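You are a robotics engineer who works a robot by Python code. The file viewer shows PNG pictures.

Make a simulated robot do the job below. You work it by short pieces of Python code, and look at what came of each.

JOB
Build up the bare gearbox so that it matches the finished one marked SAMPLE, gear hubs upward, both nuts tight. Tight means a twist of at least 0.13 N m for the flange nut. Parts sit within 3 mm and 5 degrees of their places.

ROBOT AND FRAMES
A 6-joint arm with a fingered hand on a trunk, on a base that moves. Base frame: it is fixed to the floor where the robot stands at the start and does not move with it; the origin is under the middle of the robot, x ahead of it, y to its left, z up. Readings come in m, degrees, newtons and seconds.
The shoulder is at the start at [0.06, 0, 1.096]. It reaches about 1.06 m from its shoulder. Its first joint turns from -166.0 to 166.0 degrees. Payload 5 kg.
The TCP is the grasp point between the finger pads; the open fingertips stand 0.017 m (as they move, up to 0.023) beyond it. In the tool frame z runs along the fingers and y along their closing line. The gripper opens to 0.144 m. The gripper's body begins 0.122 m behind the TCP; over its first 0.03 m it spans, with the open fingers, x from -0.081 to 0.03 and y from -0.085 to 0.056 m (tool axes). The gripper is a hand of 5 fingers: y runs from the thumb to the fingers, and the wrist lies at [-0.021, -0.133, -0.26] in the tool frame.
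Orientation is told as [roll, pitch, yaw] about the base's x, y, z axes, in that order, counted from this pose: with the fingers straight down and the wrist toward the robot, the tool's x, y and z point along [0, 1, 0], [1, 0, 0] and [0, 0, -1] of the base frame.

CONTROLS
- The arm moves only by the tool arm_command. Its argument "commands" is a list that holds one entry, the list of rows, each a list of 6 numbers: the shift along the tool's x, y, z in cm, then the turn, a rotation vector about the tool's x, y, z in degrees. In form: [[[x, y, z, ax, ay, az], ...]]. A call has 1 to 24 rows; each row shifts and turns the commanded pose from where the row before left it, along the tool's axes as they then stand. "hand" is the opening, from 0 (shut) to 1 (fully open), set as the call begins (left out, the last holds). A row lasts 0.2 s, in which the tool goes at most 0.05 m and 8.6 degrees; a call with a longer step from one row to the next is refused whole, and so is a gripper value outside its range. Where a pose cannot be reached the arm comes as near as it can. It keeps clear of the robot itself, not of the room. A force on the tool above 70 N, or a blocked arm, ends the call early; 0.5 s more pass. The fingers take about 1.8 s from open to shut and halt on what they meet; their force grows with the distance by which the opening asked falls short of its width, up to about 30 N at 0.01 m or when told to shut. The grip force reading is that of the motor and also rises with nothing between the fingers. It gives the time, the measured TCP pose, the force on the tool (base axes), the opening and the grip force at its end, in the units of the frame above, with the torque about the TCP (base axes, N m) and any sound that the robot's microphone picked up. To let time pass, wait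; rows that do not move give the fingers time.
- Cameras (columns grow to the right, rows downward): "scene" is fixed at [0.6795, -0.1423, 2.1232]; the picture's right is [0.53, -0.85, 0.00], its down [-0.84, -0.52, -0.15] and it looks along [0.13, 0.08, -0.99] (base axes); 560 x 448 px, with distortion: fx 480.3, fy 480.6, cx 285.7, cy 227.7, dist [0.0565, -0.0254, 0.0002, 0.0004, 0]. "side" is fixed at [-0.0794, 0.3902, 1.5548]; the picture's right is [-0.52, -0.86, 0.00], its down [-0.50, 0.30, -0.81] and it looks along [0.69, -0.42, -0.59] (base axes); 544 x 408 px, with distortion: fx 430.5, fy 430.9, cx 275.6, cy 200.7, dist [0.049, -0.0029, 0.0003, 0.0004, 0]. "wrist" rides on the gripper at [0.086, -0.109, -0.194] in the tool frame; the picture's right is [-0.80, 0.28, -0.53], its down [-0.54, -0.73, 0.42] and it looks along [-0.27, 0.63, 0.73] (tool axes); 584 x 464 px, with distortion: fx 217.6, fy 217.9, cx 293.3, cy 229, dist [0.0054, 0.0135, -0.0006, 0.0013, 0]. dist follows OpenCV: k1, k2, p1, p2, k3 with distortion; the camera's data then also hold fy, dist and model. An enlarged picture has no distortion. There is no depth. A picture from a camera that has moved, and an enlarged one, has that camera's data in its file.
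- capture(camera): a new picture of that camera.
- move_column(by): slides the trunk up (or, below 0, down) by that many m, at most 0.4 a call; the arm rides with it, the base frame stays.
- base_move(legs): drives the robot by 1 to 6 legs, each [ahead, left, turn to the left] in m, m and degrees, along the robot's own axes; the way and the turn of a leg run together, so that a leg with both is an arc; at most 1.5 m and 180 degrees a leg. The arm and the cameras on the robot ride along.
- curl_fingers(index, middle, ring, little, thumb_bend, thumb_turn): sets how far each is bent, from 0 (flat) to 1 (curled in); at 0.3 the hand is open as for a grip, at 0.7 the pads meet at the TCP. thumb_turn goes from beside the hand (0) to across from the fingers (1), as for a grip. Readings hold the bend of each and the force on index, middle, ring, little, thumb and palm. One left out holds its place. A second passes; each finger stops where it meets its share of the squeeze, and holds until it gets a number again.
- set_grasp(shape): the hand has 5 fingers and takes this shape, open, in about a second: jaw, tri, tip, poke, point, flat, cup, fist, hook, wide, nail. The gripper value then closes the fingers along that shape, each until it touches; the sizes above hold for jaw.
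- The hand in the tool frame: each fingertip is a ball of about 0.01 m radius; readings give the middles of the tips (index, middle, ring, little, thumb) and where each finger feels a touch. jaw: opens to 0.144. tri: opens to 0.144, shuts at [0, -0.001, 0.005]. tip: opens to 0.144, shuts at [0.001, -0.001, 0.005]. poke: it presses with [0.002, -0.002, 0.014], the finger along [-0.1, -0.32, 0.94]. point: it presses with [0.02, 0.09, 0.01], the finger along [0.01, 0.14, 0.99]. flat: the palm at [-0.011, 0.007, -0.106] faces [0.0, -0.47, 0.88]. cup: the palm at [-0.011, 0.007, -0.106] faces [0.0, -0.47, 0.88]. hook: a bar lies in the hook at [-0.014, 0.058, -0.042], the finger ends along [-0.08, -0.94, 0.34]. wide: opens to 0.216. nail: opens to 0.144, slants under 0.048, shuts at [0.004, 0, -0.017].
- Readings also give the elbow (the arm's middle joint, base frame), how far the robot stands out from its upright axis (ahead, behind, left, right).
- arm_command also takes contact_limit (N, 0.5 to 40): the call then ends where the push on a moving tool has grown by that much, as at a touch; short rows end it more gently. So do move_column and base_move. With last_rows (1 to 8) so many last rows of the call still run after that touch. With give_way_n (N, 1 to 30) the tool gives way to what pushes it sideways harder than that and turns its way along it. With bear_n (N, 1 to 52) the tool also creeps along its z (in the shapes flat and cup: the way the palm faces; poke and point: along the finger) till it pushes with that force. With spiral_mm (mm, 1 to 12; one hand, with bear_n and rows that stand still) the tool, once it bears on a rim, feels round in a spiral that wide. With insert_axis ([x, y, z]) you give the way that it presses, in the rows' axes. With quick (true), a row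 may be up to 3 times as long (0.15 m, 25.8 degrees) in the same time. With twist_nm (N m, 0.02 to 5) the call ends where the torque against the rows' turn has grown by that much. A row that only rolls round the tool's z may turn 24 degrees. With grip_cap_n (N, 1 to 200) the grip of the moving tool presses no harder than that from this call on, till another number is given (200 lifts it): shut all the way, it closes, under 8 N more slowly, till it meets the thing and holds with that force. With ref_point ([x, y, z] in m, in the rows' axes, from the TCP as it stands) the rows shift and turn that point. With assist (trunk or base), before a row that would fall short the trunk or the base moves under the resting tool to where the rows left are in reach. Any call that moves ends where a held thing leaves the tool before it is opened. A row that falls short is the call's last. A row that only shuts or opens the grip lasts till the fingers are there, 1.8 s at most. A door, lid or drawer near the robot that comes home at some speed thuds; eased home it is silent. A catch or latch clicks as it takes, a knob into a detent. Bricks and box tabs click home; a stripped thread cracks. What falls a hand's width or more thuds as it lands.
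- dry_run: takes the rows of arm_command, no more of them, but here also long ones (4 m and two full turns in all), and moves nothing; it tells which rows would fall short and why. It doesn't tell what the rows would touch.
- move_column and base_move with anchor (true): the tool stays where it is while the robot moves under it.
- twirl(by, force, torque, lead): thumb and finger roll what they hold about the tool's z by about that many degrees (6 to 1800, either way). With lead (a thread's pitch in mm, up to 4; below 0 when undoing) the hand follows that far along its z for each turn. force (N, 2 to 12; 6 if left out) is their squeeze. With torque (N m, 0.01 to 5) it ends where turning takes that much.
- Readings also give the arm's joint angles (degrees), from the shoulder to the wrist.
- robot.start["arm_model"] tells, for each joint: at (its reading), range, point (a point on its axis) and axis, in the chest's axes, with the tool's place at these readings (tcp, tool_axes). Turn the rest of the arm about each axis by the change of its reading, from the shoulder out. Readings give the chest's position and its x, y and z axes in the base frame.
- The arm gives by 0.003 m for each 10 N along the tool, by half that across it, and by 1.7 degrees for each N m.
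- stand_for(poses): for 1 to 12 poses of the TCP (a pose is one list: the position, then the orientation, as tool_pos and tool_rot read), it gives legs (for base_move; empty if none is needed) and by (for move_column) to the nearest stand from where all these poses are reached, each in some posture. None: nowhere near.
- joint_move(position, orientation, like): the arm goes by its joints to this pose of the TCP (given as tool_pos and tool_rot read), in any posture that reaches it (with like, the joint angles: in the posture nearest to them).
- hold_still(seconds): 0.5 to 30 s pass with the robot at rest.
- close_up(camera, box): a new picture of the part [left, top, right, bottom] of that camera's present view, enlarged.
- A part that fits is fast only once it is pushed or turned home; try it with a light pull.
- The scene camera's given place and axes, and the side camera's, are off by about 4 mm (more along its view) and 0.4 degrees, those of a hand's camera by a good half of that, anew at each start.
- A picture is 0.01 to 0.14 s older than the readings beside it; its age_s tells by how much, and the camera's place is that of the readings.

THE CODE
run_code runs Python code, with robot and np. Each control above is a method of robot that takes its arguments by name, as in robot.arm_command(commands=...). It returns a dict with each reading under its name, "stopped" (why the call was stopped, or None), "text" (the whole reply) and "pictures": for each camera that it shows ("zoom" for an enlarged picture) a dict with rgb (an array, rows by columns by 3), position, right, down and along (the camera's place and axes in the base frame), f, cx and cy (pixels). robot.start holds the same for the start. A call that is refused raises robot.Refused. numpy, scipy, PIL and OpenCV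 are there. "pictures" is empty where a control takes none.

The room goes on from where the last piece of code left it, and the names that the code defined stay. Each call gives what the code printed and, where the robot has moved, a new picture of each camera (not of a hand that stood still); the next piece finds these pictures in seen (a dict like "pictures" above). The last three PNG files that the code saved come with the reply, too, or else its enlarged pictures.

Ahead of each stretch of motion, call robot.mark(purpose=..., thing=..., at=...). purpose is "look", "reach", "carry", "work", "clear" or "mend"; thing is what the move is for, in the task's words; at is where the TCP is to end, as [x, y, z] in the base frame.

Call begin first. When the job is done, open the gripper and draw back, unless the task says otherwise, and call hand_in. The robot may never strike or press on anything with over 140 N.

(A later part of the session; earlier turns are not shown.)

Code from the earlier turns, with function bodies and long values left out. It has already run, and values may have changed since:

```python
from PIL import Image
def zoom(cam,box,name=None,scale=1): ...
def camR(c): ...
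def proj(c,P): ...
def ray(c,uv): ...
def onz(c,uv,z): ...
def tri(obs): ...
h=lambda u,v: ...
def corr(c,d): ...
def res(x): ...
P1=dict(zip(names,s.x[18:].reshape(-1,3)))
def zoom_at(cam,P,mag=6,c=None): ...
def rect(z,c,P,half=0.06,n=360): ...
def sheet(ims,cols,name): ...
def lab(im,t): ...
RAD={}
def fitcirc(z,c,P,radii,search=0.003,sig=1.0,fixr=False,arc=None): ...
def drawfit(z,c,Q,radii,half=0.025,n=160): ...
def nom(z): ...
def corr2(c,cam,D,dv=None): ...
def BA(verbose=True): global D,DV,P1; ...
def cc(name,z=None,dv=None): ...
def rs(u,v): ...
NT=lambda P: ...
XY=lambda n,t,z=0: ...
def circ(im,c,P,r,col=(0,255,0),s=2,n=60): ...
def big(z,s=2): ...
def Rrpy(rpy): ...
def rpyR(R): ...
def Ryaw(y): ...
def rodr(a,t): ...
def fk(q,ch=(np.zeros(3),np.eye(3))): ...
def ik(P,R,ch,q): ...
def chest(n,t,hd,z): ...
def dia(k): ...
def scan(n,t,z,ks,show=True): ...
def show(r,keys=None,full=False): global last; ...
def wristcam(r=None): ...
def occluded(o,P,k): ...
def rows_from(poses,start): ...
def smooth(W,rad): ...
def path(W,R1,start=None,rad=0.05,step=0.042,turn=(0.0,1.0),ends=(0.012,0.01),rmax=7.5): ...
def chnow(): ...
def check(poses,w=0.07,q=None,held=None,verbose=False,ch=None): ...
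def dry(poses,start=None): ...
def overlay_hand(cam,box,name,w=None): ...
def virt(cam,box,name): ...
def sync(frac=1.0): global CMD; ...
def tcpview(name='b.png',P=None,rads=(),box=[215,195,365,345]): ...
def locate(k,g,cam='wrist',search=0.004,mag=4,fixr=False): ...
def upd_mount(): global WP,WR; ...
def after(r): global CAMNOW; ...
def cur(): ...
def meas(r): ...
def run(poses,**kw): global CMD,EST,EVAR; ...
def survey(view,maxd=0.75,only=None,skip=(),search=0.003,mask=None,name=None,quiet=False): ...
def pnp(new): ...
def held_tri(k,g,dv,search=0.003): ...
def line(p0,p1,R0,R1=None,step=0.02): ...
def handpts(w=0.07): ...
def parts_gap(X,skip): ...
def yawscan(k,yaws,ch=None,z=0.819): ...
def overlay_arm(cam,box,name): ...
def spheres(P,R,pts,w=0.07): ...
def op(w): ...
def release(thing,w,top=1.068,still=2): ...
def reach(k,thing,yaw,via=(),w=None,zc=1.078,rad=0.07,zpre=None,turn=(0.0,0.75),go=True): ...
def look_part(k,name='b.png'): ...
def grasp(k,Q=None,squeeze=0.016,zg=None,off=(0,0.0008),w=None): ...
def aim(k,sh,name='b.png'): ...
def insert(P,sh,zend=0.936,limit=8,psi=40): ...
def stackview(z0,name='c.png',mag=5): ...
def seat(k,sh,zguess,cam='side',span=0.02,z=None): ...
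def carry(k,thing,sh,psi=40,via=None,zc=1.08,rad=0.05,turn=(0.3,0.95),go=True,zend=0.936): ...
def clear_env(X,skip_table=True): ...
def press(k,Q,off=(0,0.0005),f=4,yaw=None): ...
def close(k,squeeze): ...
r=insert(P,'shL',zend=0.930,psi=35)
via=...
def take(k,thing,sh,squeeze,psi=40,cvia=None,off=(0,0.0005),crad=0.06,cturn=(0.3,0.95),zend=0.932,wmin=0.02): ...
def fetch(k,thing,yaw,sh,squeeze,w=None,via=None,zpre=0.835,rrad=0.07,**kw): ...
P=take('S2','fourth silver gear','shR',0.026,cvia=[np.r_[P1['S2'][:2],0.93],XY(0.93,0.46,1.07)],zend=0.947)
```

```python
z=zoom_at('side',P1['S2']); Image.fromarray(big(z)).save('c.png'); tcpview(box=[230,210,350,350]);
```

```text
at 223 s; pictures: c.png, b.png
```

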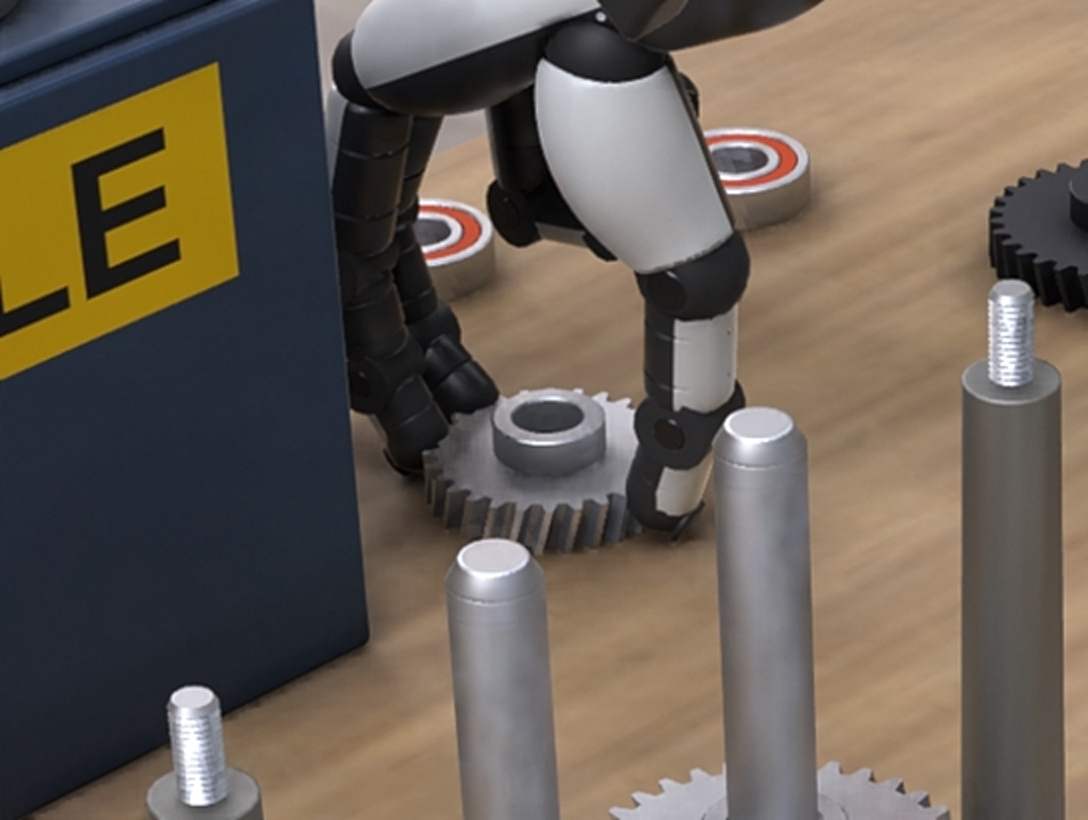

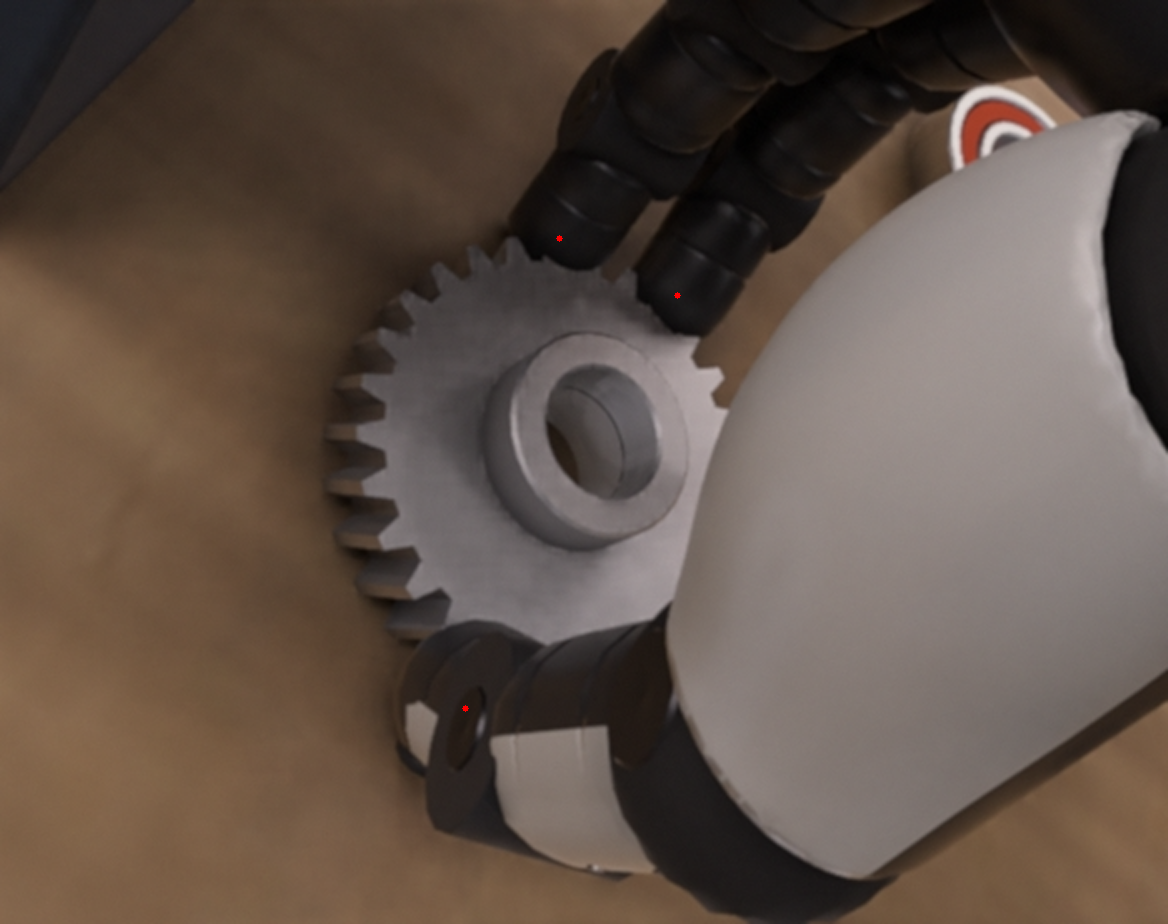

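```python
r=carry('S2','fourth silver gear','shR',via=[np.r_[P1['S2'][:2],0.93],XY(0.93,0.46,1.07)],rad=0.06,zend=0.947)
if r['stopped'] is None: P,new=aim('S2','shR')
```

```text
rows 15 ikerr 0.0 elbow 68..108 wrist>=41 dq<=6 gap gearbox 25 (row 14) sample 40
clock 228.1 | ft_force [0.1, 0.4, -3.7] | moment [0.02, 0.0, -0.03] | gripper_width 0.0555 | gripper_force 22.4 | finger forces [11.5, 11.4, 0.0, 0.0, 21.9, 0.0] | joint angles [-1.3, -16.0, 0.0, 118.1, 15.4, 70.1, -87.3] | stopped None ['touch: [[0.0113, 0.0295, 0.0061], [-0.0098, 0.0318, 0.0063], -, -, [-0.0003, -0.0352, 0.0037]]', "joints allow a turn about the tool's z of: [210.0, -70.0]"]
  TCP [ 0.7727 -0.0524  1.054 ] [ 0.01  0.09 56.24] chest z 1.0104 read-aim mm [ 0.1 -0.2 -2.1] tips [[0.0123, 0.0367, 0.0059], [-0.013, 0.0381, 0.0059], [-0.0001, -0.0437, 0.0043]]
  pnp n=8 [ 1.   1.6 -0.9] [-0.01 -0.03  0.03] res [0.3 0.6 0.4 0.4 0.3 0.4 0.3 0.2]
  bore vs shaft mm [-0.9 -0.6 31.7] ray gap 0.25 wrist [-2.2 -1.1 33.3] side [-3.5  0.8 33.3] in tool [-0.2 -0.2 -8. ] radii [0.0103 0.0159] [0.01  0.016]
at 228 s; pictures: scene, wrist, side, b.png
```

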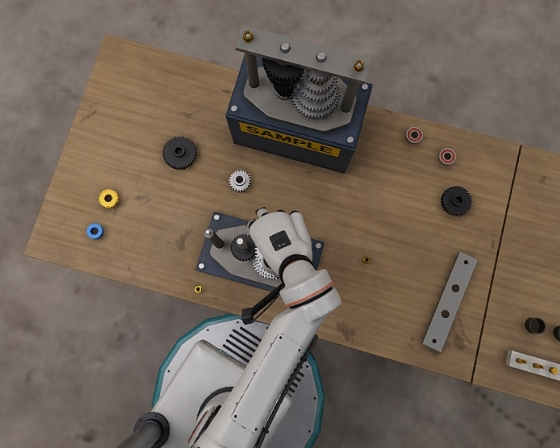

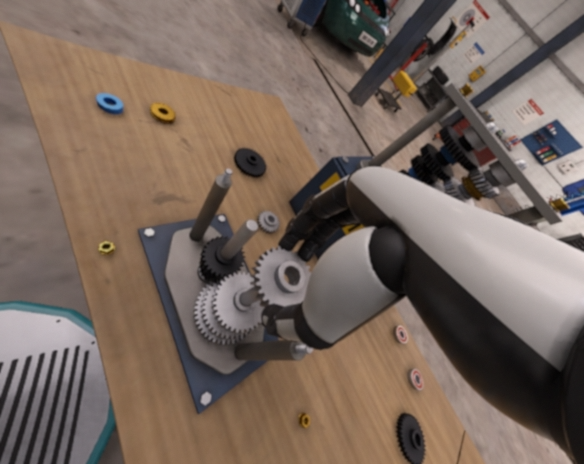

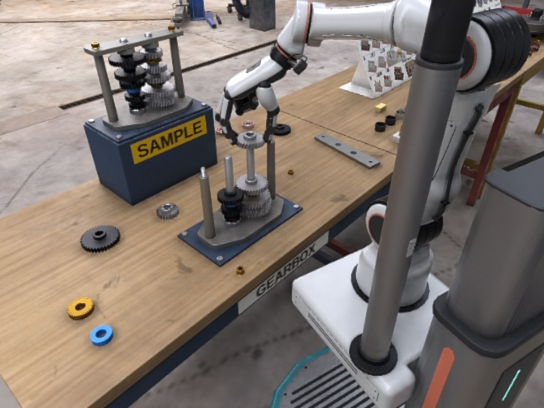

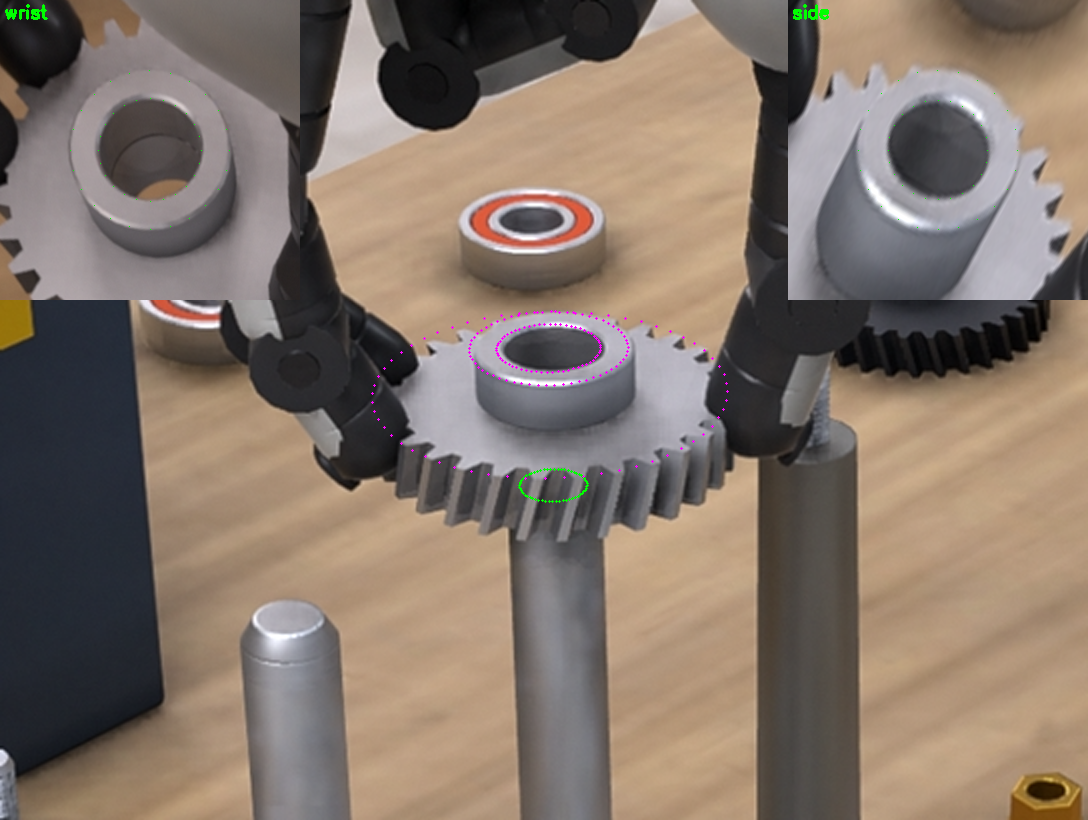

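```python
def zseat(P,top,gap=0.001): return cur()[0][2]-(P[2]-top)+gap
r=insert(P,'shR',zend=zseat(P,0.9553)); P=None
if r['stopped'] is None:
    release('fourth silver gear',0.081); stackview(0.94); seat('S2','shR',0.9553,span=0.006)
    via=[XY(0.78,0.38,1.08),XY(0.96,0.65,0.98),np.r_[P1['K4'][:2],0.89]]
    ps=reach('K4','fourth black gear',6,w=0.1,zpre=0.82,go=False,via=via); dry(ps)
    P=fetch('K4','fourth black gear',6,'shL',0.026,w=0.1,via=via,cvia=[np.r_[P1['K4'][:2],0.88],XY(0.93,0.62,0.99),XY(0.78,0.42,1.08)],zend=0.947,cturn=(0.2,0.95))
```

```text
clock 232.9 | ft_force [0.1, 0.7, -4.7] | moment [0.01, 0.01, -0.01] | gripper_width 0.0555 | gripper_force 23.3 | finger forces [12.3, 12.4, 0.0, 0.0, 21.7, 0.0] | joint angles [-1.3, -11.2, 0.0, 129.0, 27.3, 55.5, -95.2] | stopped None ['touch: [[0.0096, 0.0303, 0.0067], [-0.0098, 0.032, 0.006], -, -, [0.0001, -0.0353, 0.0038]]', "joints allow a turn about the tool's z of: [30.0, -80.0]"]
  TCP [ 0.7727 -0.0517  0.9478] [ 0.13  0.08 56.63] chest z 1.0104 read-aim mm [-1.3  0.1 -0.8] tips [[0.0123, 0.0367, 0.0059], [-0.013, 0.0381, 0.0059], [-0.0001, -0.0437, 0.0043]]
clock 235.7 | ft_force [-0.7, 0.8, 0.8] | moment [-0.02, 0.05, 0.01] | gripper_width 0.0831 | gripper_force 0.3 | finger forces [0.0, 0.0, 0.0, 0.1, 0.0, 0.1] | joint angles [-1.1, -16.3, 0.0, 116.2, 14.1, 72.6, -87.4] | stopped None ["joints allow a turn about the tool's z of: [190.0, -70.0]"]
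  TCP [ 0.7723 -0.0522  1.0685] [-0.02  0.03 56.68] chest z 1.0104 read-aim mm [-0.7 -0.8  0.9] tips [[0.0118, 0.0514, 0.0066], [-0.0127, 0.0517, 0.0062], [0.0006, -0.0533, 0.0034]]
  seat S2 top at 0.9549 expected 0.9553 score 8.7 median 6.0
rows 18 ikerr 0.1 elbow 46..114 wrist>=49 dq<=7 gap gearbox 25 (row 1) sample 116
every row is in reach
fingertips at the last pose, as now bent (base frame): [[1.233, -0.375, 0.814], [1.236, -0.4, 0.814], [1.177, -0.429, 0.899], [1.177, -0.445, 0.908], [1.131, -0.398, 0.816]]
rows 17 ikerr 0.1 elbow 46..114 wrist>=50 dq<=8 gap gearbox 26 (row 1) sample 116
clock 240.0 | ft_force [-0.1, -0.3, -0.5] | moment [0.02, 0.0, 0.01] | gripper_width 0.1039 | gripper_force 0.0 | finger forces [0.0, 0.1, 0.0, 0.1, 0.0, 0.0] | joint angles [19.8, 57.6, 0.0, 47.7, 10.1, 49.6, -51.7] | stopped None ["joints allow a turn about the tool's z of: [80.0, -20.0]"]
  TCP [ 1.1823 -0.393   0.836 ] [ 0.01 -0.22  6.29] chest z 1.0106 read-aim mm [-0.1  1.7  1.1] tips [[0.0123, 0.0605, 0.0063], [-0.0127, 0.061, 0.0061], [0.0003, -0.0628, 0.0045]]
  part K4 seen at [ 1.1833 -0.3955  0.8268] off map [ 0.9 -0.8] radii [0.0103 0.0165] score 4.1 | in tool (cam) [-3.1 -0.   8.6] (est) [-1.7 -0.2  9.2]
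clock 241.9 | ft_force [0.7, -0.2, 4.7] | moment [-0.06, -0.29, 0.02] | gripper_width 0.1036 | gripper_force 0.0 | finger forces [0.0, 4.7, 0.1, 0.0, 0.0, 0.0] | joint angles [20.0, 59.0, 0.0, 47.9, 11.5, 48.0, -52.6] | stopped None ['mean force: [-0.11, -0.03, 2.56]', 'touch: [-, [-0.0175, 0.061, 0.0167], -, -, -]', "joints allow a turn about the tool's z of: [80.0, -20.0]"]
  TCP [ 1.1836 -0.3942  0.8168] [-0.01 -0.25  6.37] chest z 1.0107 read-aim mm [ 1.6  1.3 -7.9] tips [[0.0123, 0.0605, 0.0063], [-0.0115, 0.061, 0.0045], [0.0003, -0.0628, 0.0045]]
clock 243.0 | ft_force [-0.3, 0.2, 1.4] | moment [0.02, -0.04, 0.02] | gripper_width 0.0705 | gripper_force 30.3 | finger forces [7.0, 7.6, 0.0, 0.0, 14.5, 0.1] | joint angles [20.0, 59.3, 0.0, 47.2, 10.8, 48.8, -52.2] | stopped None ['mean force: [0.28, -0.26, 3.95]', 'touch: [[0.0122, 0.0381, 0.0078], [-0.0122, 0.0381, 0.007], -, -, [-0.0012, -0.0407, 0.0053]]', "joints allow a turn about the tool's z of: [80.0, -20.0]"]
  TCP [ 1.1832 -0.3941  0.8171] [0.14 0.02 6.27] chest z 1.0106 read-aim mm [-0.3  0.1  0.3] tips [[0.0129, 0.044, 0.0057], [-0.0134, 0.0448, 0.0043], [0.0004, -0.0486, 0.0041]]
rows 19 ikerr 0.0 elbow 46..114 wrist>=49 dq<=8 gap gearbox 24 (row 18) sample 140
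clock 248.5 | ft_force [0.6, -0.6, -5.1] | moment [-0.04, 0.03, -0.01] | gripper_width 0.066 | gripper_force 24.2 | finger forces [12.2, 12.7, 0.1, 0.0, 24.0, 0.0] | joint angles [-13.8, -17.6, 0.0, 119.3, 13.1, 62.6, -71.9] | stopped None ['touch: [[0.0103, 0.0362, 0.0057], [-0.0116, 0.037, 0.006], -, -, [-0.0004, -0.0393, 0.0038]]', "joints allow a turn about the tool's z of: [190.0, -80.0]"]
  TCP [0.7537 0.0202 1.0548] [-0.06  0.32 56.09] chest z 1.0109 read-aim mm [ 2.5  0.8 -1.2] tips [[0.0125, 0.0427, 0.0049], [-0.0123, 0.0445, 0.0057], [0.0004, -0.0486, 0.0041]]
  pnp n=7 [-0.9  0.3 -0.9] [0.04 0.   0.05] res [0.5 1.1 0.4 1.6 0.2 0.7 0.6]
  bore vs shaft mm [ 1.7 -0.3 32.7] ray gap 0.06 wrist [ 0.6 -0.7 34.2] side [-0.8  0.8 34.2] in tool [-0.8 -0.6 -8.3] radii [0.0102 0.016 ] [0.0101 0.0165]
at 249 s; pictures: scene, wrist, side, c.png, a.png, b.png
```

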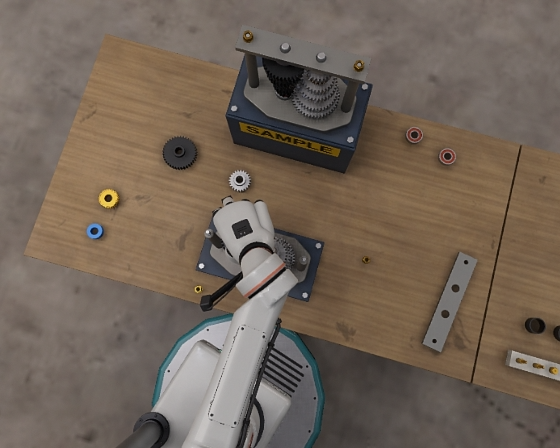

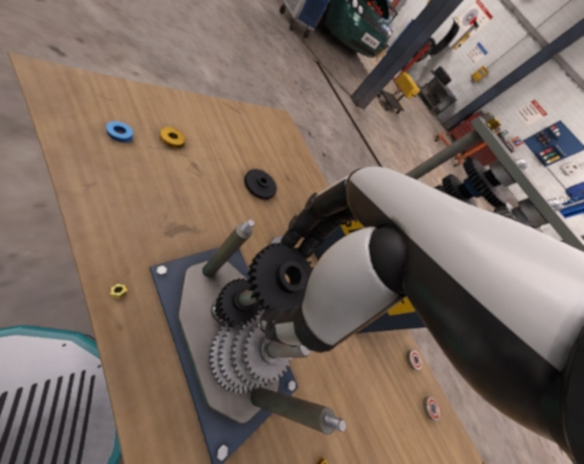

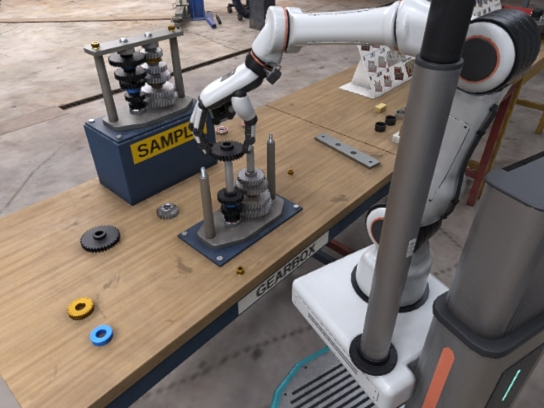

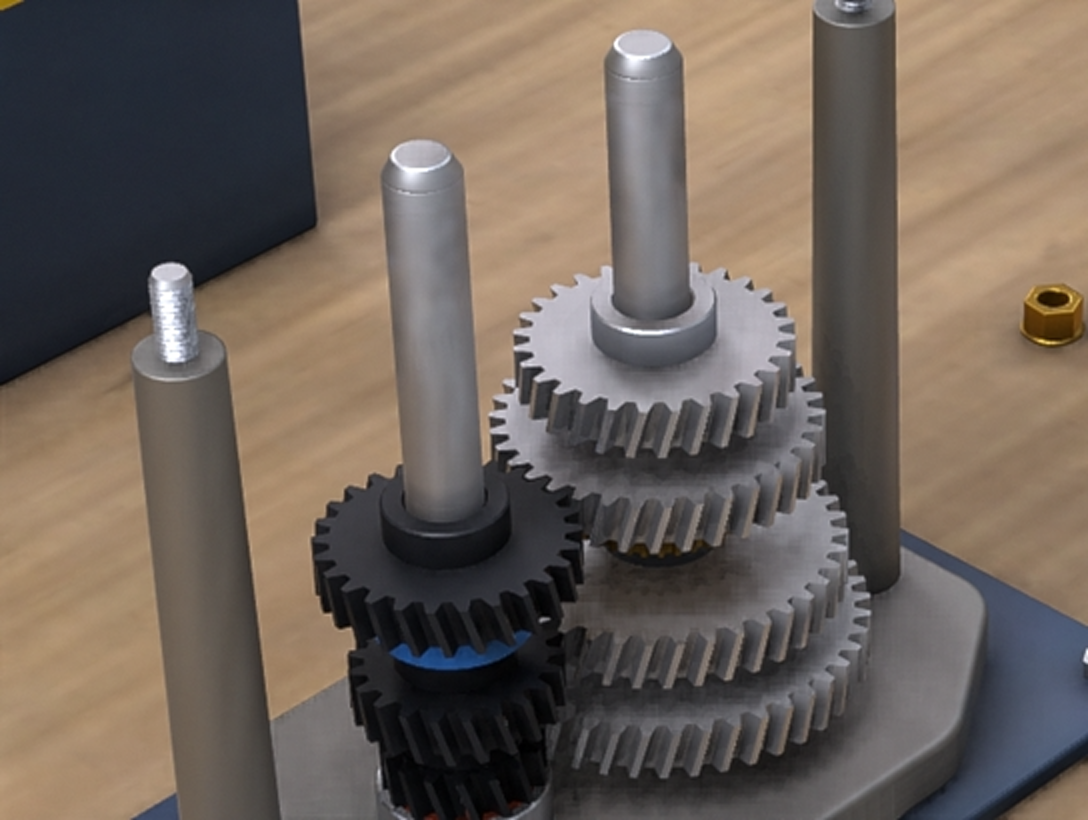

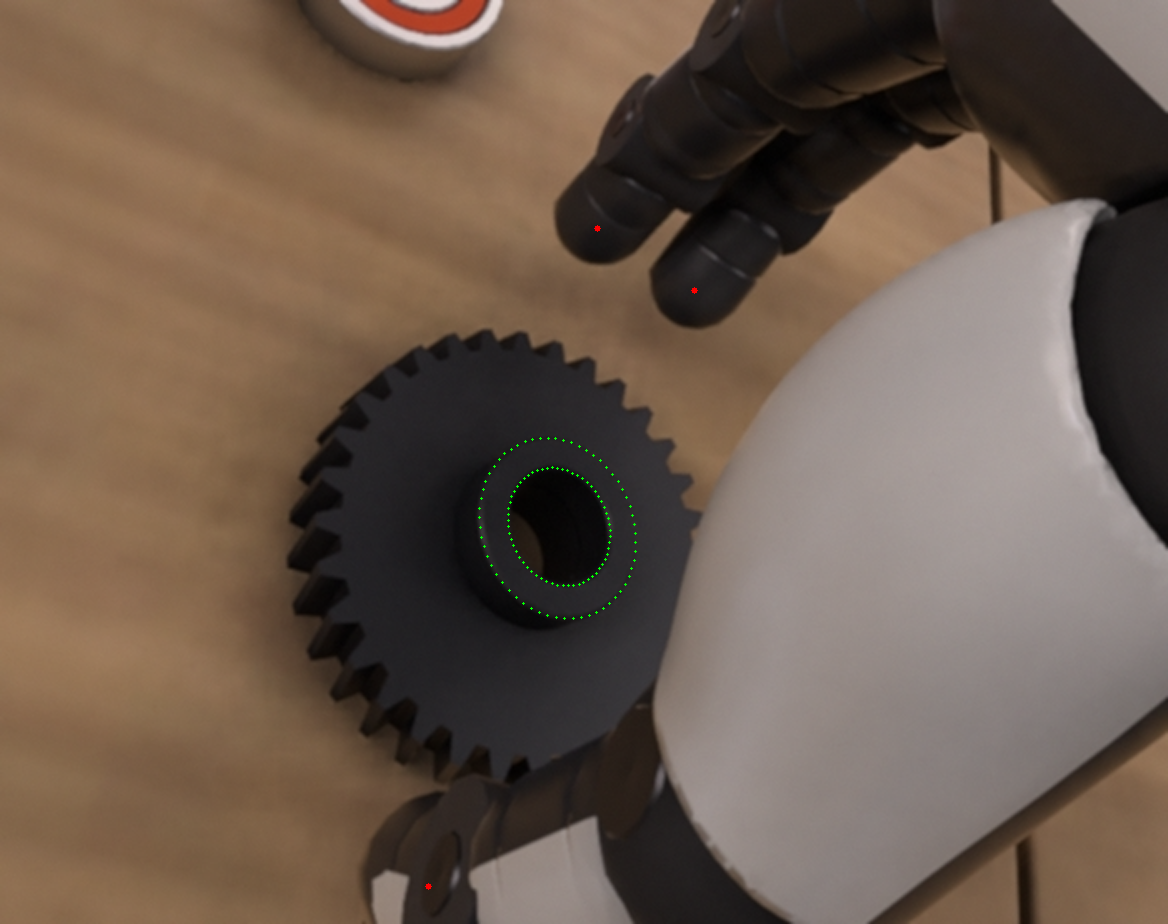

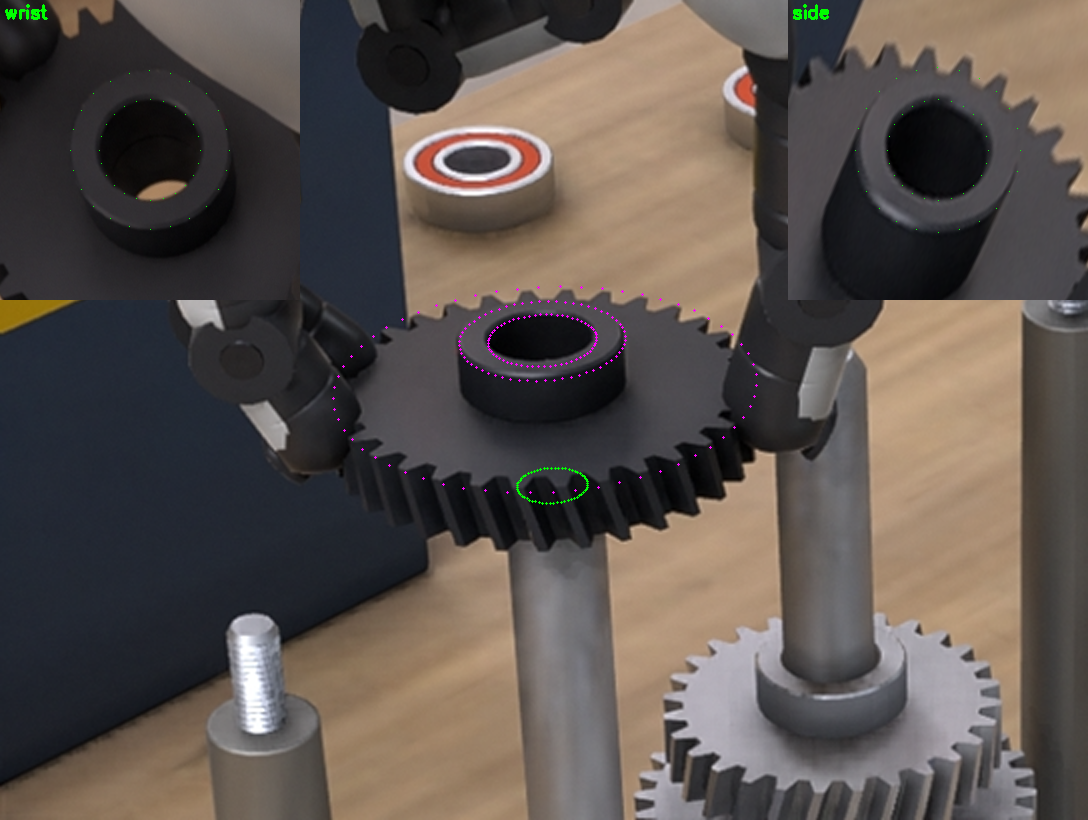

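```python
r=insert(P,'shL',zend=zseat(P,0.9553)); P=None
if r['stopped'] is None:
    release('fourth black gear',0.090); stackview(0.95); seat('K4','shL',0.9553,span=0.006)
    via=[XY(0.737,0.08,1.078),XY(0.76,-0.16,1.0),np.r_[P1['Y1'][:2],0.90]]
    ps=reach('Y1','second brass ring',42,w=0.068,zpre=0.82,go=False,via=via); dry(ps)
    P=fetch('Y1','second brass ring',42,'shR',0.022,w=0.068,via=via,cvia=[np.r_[P1['Y1'][:2],0.89],XY(0.75,-0.10,1.03),XY(0.735,0.04,1.08)],zend=0.972)
```

```text
clock 253.3 | ft_force [-0.6, 0.0, -6.2] | moment [-0.01, 0.03, 0.01] | gripper_width 0.066 | gripper_force 24.0 | finger forces [11.3, 13.2, 0.1, 0.1, 23.6, 0.0] | joint angles [-13.7, -13.5, 0.0, 131.2, 27.1, 46.7, -80.7] | stopped None ['touch: [[0.0099, 0.0359, 0.0057], [-0.0113, 0.0373, 0.0065], -, -, [-0.0025, -0.0401, 0.004]]', "joints allow a turn about the tool's z of: [20.0, -90.0]"]
  TCP [0.7516 0.0207 0.9474] [-0.12 -0.07 56.58] chest z 1.0109 read-aim mm [-0.7  0.2 -0.9] tips [[0.0115, 0.0427, 0.0066], [-0.0123, 0.0445, 0.0057], [-0.0012, -0.0477, 0.0034]]
clock 255.8 | ft_force [-0.4, -0.5, 0.0] | moment [-0.01, -0.04, 0.02] | gripper_width 0.0925 | gripper_force 0.0 | finger forces [0.0, 0.1, 0.0, 0.0, 0.1, 0.0] | joint angles [-13.5, -18.5, 0.0, 118.1, 12.4, 64.6, -72.5] | stopped None ["joints allow a turn about the tool's z of: [180.0, -80.0]"]
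  TCP [0.7511 0.0204 1.0682] [-0.25 -0.14 56.61] chest z 1.0109 read-aim mm [-0.7 -0.4  0.4] tips [[0.0122, 0.0558, 0.006], [-0.0121, 0.0563, 0.0058], [-0.0009, -0.0573, 0.0038]]
  seat K4 top at 0.9553 expected 0.9553 score 7.4 median 4.8
rows 15 ikerr 0.0 elbow 98..118 wrist>=26 dq<=12 gap gearbox 23 (row 2) sample 224
every row is in reach
fingertips at the last pose, as now bent (base frame): [[0.704, 0.471, 0.815], [0.72, 0.454, 0.815], [0.687, 0.392, 0.899], [0.697, 0.379, 0.909], [0.629, 0.387, 0.817]]
rows 15 ikerr 0.0 elbow 98..118 wrist>=27 dq<=11 gap gearbox 23 (row 2) sample 224
clock 259.4 | ft_force [0.3, -0.4, 0.8] | moment [0.0, 0.02, -0.03] | gripper_width 0.068 | gripper_force 0.1 | finger forces [0.1, 0.1, 0.0, 0.1, 0.1, 0.1] | joint angles [-66.2, 26.6, 0.0, 99.8, -44.5, 27.1, 48.4] | stopped None ["joints allow a turn about the tool's z of: [110.0, -10.0]"]
  TCP [0.6705 0.4253 0.8359] [ 0.29  0.09 42.1 ] chest z 1.0112 read-aim mm [-3.4  1.   1. ] tips [[0.0136, 0.0444, 0.0058], [-0.0125, 0.0457, 0.0059], [-0.0005, -0.0457, 0.0041]]
  part Y1 seen at [0.6744 0.4259 0.8158] off map [0.7 1.6] radii [0.0105] score 2.9 | in tool (cam) [-2.7  3.5 21.3] (est) [-3.   1.8 20.1]
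clock 261.2 | ft_force [0.7, 0.1, 3.4] | moment [-0.02, -0.06, -0.01] | gripper_width 0.0686 | gripper_force 0.0 | finger forces [0.8, 1.7, 0.0, 0.0, 1.8, 0.1] | joint angles [-65.9, 28.4, 0.0, 100.2, -47.1, 25.0, 52.1] | stopped None ['mean force: [0.27, -0.01, 2.63]', 'touch: [[0.0182, 0.0466, 0.0174], [-0.0173, 0.0433, 0.0166], -, -, [0.0059, -0.0513, 0.0169]]', "joints allow a turn about the tool's z of: [110.0, -10.0]"]
  TCP [0.6744 0.4254 0.817 ] [ 0.32 -0.03 42.07] chest z 1.0112 read-aim mm [ 0.6  0.8 -7.7] tips [[0.0119, 0.0438, 0.0064], [-0.0134, 0.0443, 0.0048], [-0.0005, -0.0457, 0.0041]]
clock 262.3 | ft_force [-1.6, -0.3, 2.8] | moment [-0.01, 0.08, 0.0] | gripper_width 0.0435 | gripper_force 29.8 | finger forces [11.3, 11.1, 0.0, 0.0, 24.5, 0.0] | joint angles [-65.9, 28.3, 0.0, 100.2, -46.5, 25.2, 51.4] | stopped None ['mean force: [-0.56, -0.8, 3.69]', 'touch: [[0.0099, 0.0229, 0.0058], [-0.0111, 0.0223, 0.0057], -, -, [-0.0011, -0.0282, 0.005]]', "joints allow a turn about the tool's z of: [110.0, -10.0]"]
  TCP [0.6725 0.4246 0.8171] [ 0.28  0.22 42.04] chest z 1.0112 read-aim mm [-1.9 -0.9  0.1] tips [[0.0131, 0.0286, 0.0053], [-0.0133, 0.0298, 0.0052], [-0.0003, -0.0341, 0.0029]]
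rows 17 ikerr 0.1 elbow 99..116 wrist>=25 dq<=12 gap gearbox 24 (row 16) sample 233
clock 266.8 | ft_force [0.9, -0.3, -1.5] | moment [0.01, 0.02, 0.01] | gripper_width 0.0407 | gripper_force 29.7 | finger forces [13.2, 14.5, 0.1, 0.1, 26.3, 0.0] | joint angles [-1.3, -16.1, 0.0, 117.7, 15.2, 70.5, -87.8] | stopped None ['touch: [[0.01, 0.0219, 0.0056], [-0.0105, 0.0221, 0.0056], -, -, [-0.0021, -0.0255, 0.004]]', "joints allow a turn about the tool's z of: [210.0, -70.0]"]
  TCP [ 0.7729 -0.0519  1.0567] [-0.35 -0.03 56.69] chest z 1.0101 read-aim mm [0.3 0.4 0.7] tips [[0.0116, 0.0288, 0.0056], [-0.0121, 0.0303, 0.0049], [-0.0003, -0.0341, 0.0029]]
  pnp n=8 [0.1 0.3 0.4] [0.03 0.06 0.  ] res [0.3 0.4 0.7 0.3 0.4 0.3 0.3 0.4]
  bore vs shaft mm [-0.  -0.4 24.8] ray gap 0.04 wrist [-0.3 -0.5 25.2] side [-0.5 -0.1 25.2] in tool [-0.9  0.   1.5] radii [0.0103] [0.0102]
at 267 s; pictures: scene, wrist, side, c.png, a.png, b.png
```

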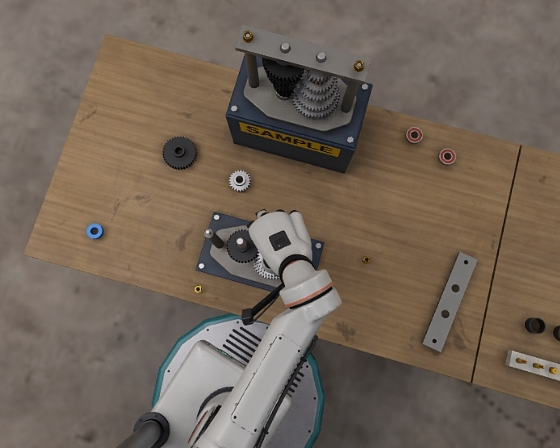

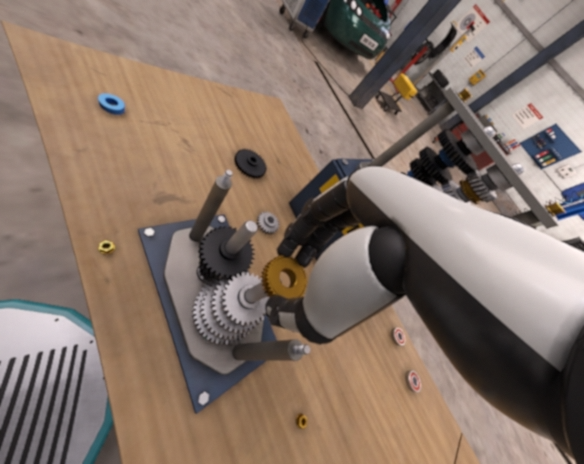

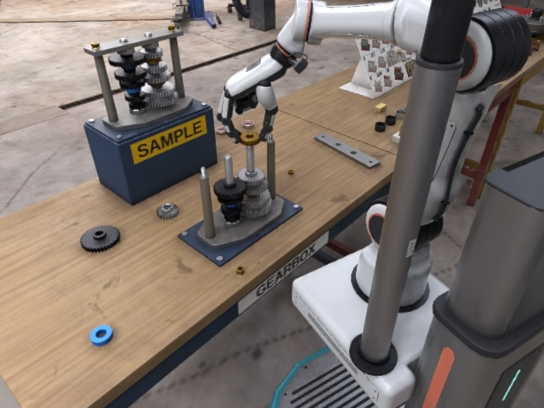

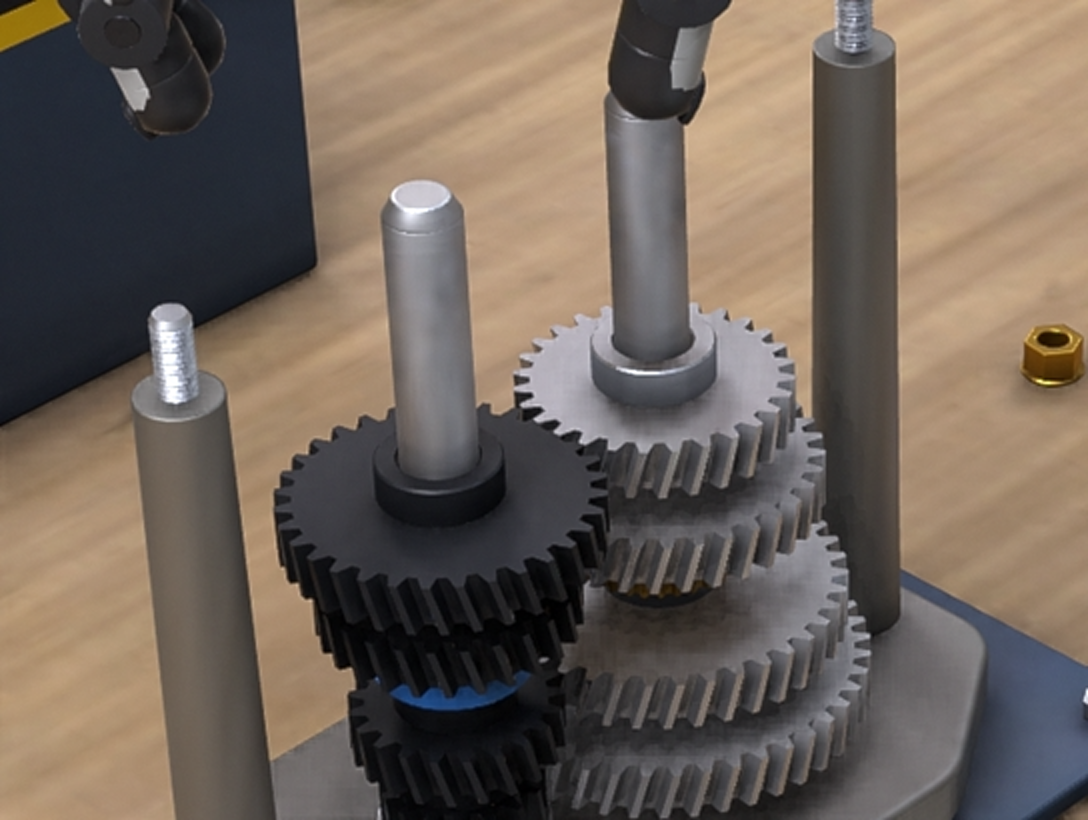

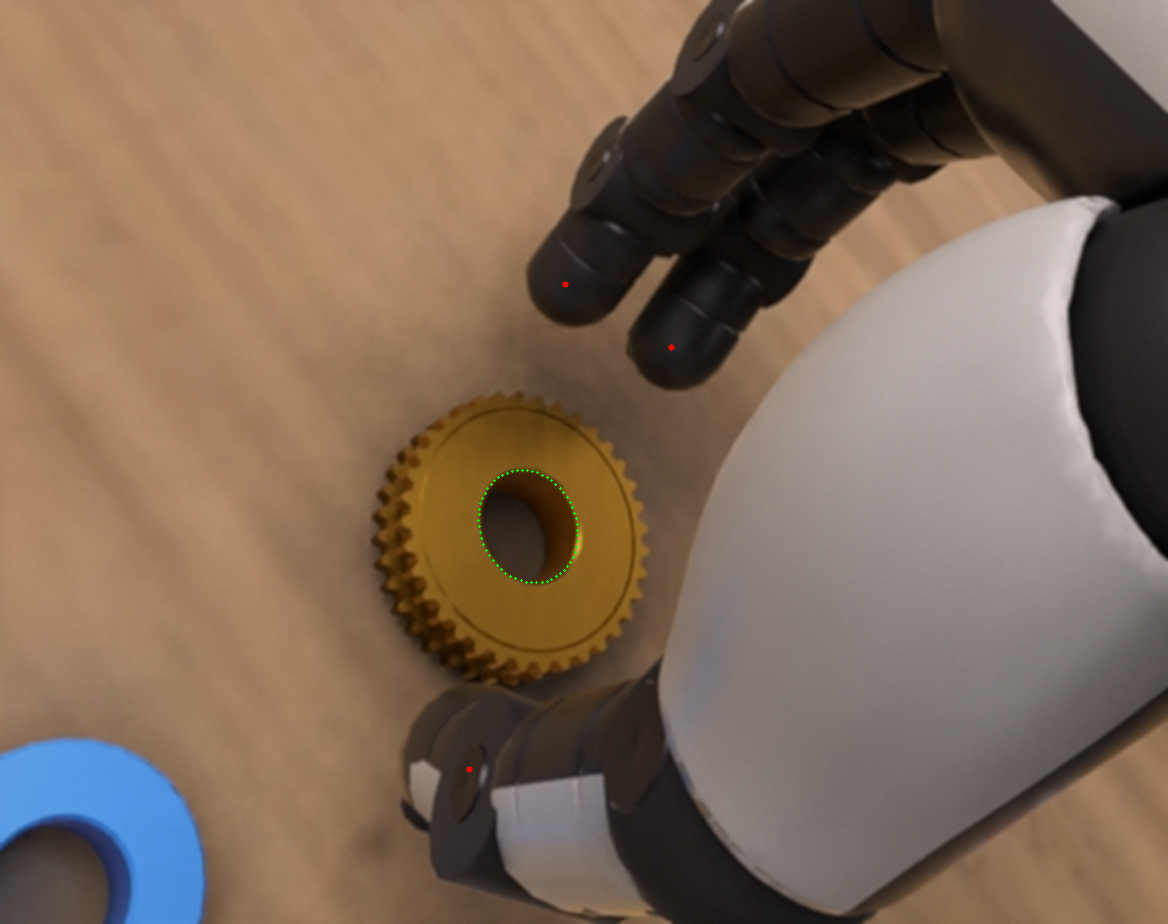

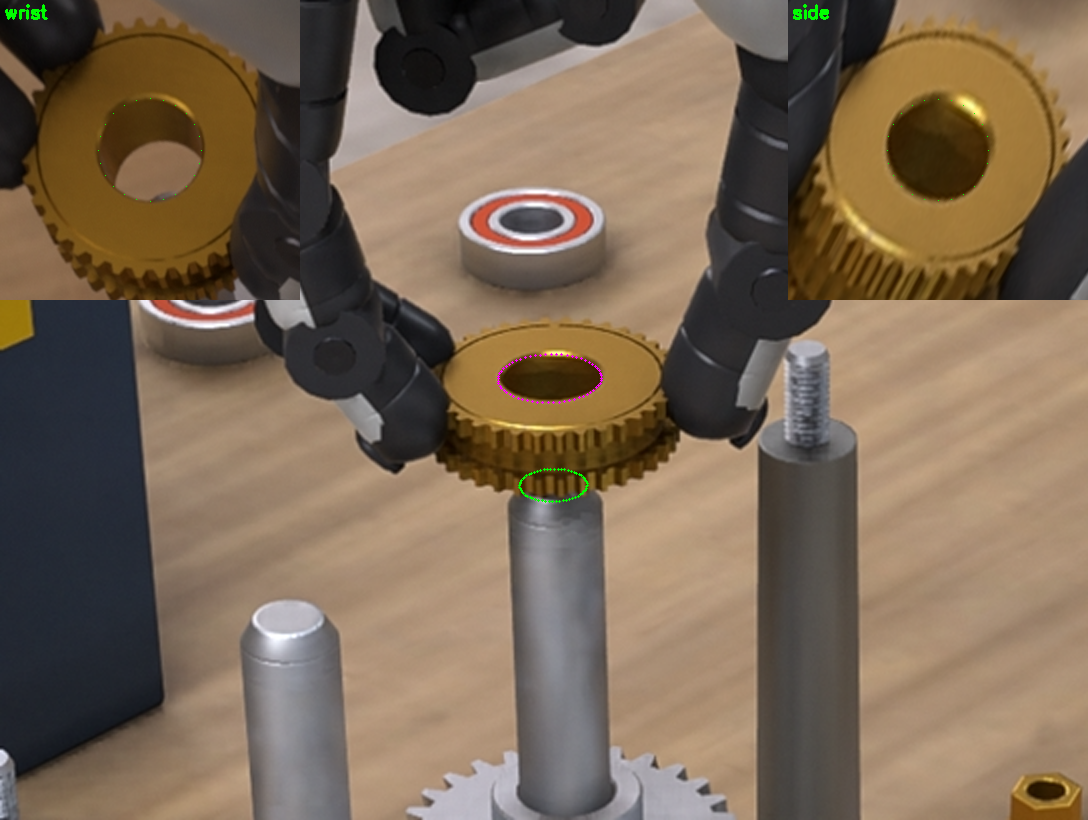

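```python
r=insert(P,'shR',zend=zseat(P,0.9692)); P=None
if r['stopped'] is None:
    release('second brass ring',0.060); stackview(0.96); seat('Y1','shR',0.9692,span=0.006)
    via=[XY(0.715,0.07,1.08),XY(0.68,-0.17,1.0),np.r_[P1['U1'][:2],0.90]]
    ps=reach('U1','second blue collar',42,w=0.059,zpre=0.82,go=False,via=via); dry(ps)
    P=fetch('U1','second blue collar',42,'shL',0.019,w=0.059,via=via,cvia=[np.r_[P1['U1'][:2],0.89],XY(0.69,-0.10,1.03),XY(0.715,0.04,1.08)],zend=0.972)
```

```text
clock 270.8 | ft_force [-1.6, 2.1, -0.3] | moment [0.01, 0.04, 0.04] | gripper_width 0.0397 | gripper_force 29.1 | finger forces [12.7, 14.0, 0.0, 0.0, 27.0, 0.0] | joint angles [-1.1, -12.6, 0.0, 126.9, 24.6, 58.9, -93.5] | stopped None ['touch: [[0.0116, 0.0218, 0.0054], [-0.0123, 0.023, 0.0052], -, -, [-0.0014, -0.0269, 0.0045]]', "joints allow a turn about the tool's z of: [30.0, -80.0]"]
  TCP [ 0.7726 -0.0517  0.9718] [ 0.07 -0.04 56.61] chest z 1.0101 read-aim mm [-0.4 -0.3  0.1] tips [[0.0125, 0.0278, 0.0046], [-0.0128, 0.0306, 0.006], [-0.0003, -0.0341, 0.0029]]
clock 273.3 | ft_force [0.1, -0.3, -0.5] | moment [0.03, 0.03, -0.02] | gripper_width 0.0607 | gripper_force 0.0 | finger forces [0.0, 0.1, 0.0, 0.0, 0.1, 0.0] | joint angles [-1.0, -16.2, 0.0, 116.6, 14.5, 72.2, -87.6] | stopped None ["joints allow a turn about the tool's z of: [190.0, -70.0]"]
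  TCP [ 0.7719 -0.0527  1.0668] [ 0.02 -0.08 56.63] chest z 1.0101 read-aim mm [-1.4 -1.6 -2.1] tips [[0.0126, 0.04, 0.0063], [-0.0117, 0.0401, 0.0063], [-0.0001, -0.0419, 0.0045]]
  seat Y1 top at 0.9696 expected 0.9692 score 5.0 median 3.5
rows 17 ikerr 0.0 elbow 107..119 wrist>=29 dq<=13 gap gearbox 20 (row 0) sample 238
every row is in reach
fingertips at the last pose, as now bent (base frame): [[0.603, 0.44, 0.815], [0.619, 0.422, 0.815], [0.597, 0.371, 0.9], [0.607, 0.357, 0.909], [0.55, 0.376, 0.817]]
rows 17 ikerr 0.0 elbow 107..119 wrist>=30 dq<=13 gap gearbox 20 (row 0) sample 238
clock 277.2 | ft_force [-1.0, -0.6, -0.4] | moment [0.0, -0.01, 0.03] | gripper_width 0.0598 | gripper_force 0.1 | finger forces [0.1, 0.0, 0.0, 0.1, 0.1, 0.1] | joint angles [-74.8, 20.1, 0.0, 109.9, -56.4, 29.7, 65.4] | stopped None ["joints allow a turn about the tool's z of: [140.0, -10.0]"]
  TCP [0.5813 0.4045 0.8347] [-0.03  0.   42.13] chest z 1.0119 read-aim mm [ 2.3  1.8 -0.3] tips [[0.0126, 0.04, 0.0063], [-0.0117, 0.0401, 0.0063], [0.0005, -0.0412, 0.0037]]
  part U1 seen at [0.5783 0.404  0.8158] off map [-0.8  1.3] radii [0.0102 0.0208] score 6.3 | in tool (cam) [ 1.7 -2.6 18.6] (est) [ 0.2 -2.8 18.8]
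clock 279.2 | ft_force [0.9, -1.1, 4.7] | moment [-0.06, 0.12, -0.02] | gripper_width 0.0601 | gripper_force 0.0 | finger forces [0.5, 0.4, 0.0, 0.0, 3.7, 0.1] | joint angles [-75.0, 21.5, 0.0, 110.8, -59.7, 28.1, 70.1] | stopped None ['mean force: [0.31, -0.1, 3.26]', 'touch: [[0.0181, 0.0422, 0.0171], [-0.0177, 0.0382, 0.0168], -, -, [0.0052, -0.0457, 0.0161]]', "joints allow a turn about the tool's z of: [190.0, -10.0]"]
  TCP [0.5794 0.4029 0.8175] [ 0.04  0.06 42.2 ] chest z 1.0119 read-aim mm [ 1.1 -0.  -7.2] tips [[0.0126, 0.04, 0.0063], [-0.0117, 0.0401, 0.0063], [0.0005, -0.0412, 0.0037]]
clock 280.3 | ft_force [-0.4, 0.1, 2.5] | moment [0.02, 0.08, -0.01] | gripper_width 0.034 | gripper_force 30.2 | finger forces [12.6, 10.4, 0.0, 0.0, 23.7, 0.1] | joint angles [-75.0, 21.4, 0.0, 111.0, -59.9, 28.1, 70.4] | stopped None ['mean force: [-0.84, -0.54, 3.96]', 'touch: [[0.0103, 0.02, 0.0061], [-0.0086, 0.0181, 0.0048], -, -, [0.0019, -0.0217, 0.0052]]', "joints allow a turn about the tool's z of: [190.0, -10.0]"]
  TCP [0.5791 0.4026 0.8172] [ 0.05 -0.01 42.17] chest z 1.0119 read-aim mm [-0.3 -0.3 -0.2] tips [[0.0136, 0.0261, 0.005], [-0.0127, 0.0248, 0.0049], [-0.0004, -0.0281, 0.0034]]
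rows 15 ikerr 0.0 elbow 110..117 wrist>=28 dq<=13 gap gearbox 24 (row 14) sample 246
clock 284.4 | ft_force [-0.3, -0.1, -1.0] | moment [-0.01, 0.02, -0.01] | gripper_width 0.0308 | gripper_force 25.2 | finger forces [12.2, 13.9, 0.0, 0.1, 21.9, 0.0] | joint angles [-13.1, -18.6, 0.0, 120.0, 13.8, 62.9, -72.9] | stopped None ['touch: [[0.0079, 0.0194, 0.0049], [-0.0104, 0.018, 0.0046], -, -, [0.0008, -0.0199, 0.0037]]', "joints allow a turn about the tool's z of: [190.0, -80.0]"]
  TCP [0.7501 0.0173 1.0561] [ 0.11 -0.32 56.15] chest z 1.0113 read-aim mm [-1.2 -2.3  0.2] tips [[0.0132, 0.0252, 0.006], [-0.0127, 0.0248, 0.0049], [-0.0004, -0.0281, 0.0034]]
  pnp n=7 [-1.2  0.3 -0.4] [-0.01 -0.05 -0.05] res [0.6 0.3 0.2 0.2 0.4 0.7 0.4]
  bore vs shaft mm [-2.  -1.3 24.1] ray gap 0.1 wrist [-2.3 -1.4 24.4] side [-2.4 -1.1 24.4] in tool [0.4 1.  1.7] radii [0.0103 0.0208] [0.0103 0.0211]
at 284 s; pictures: scene, wrist, side, c.png, a.png, b.png
```

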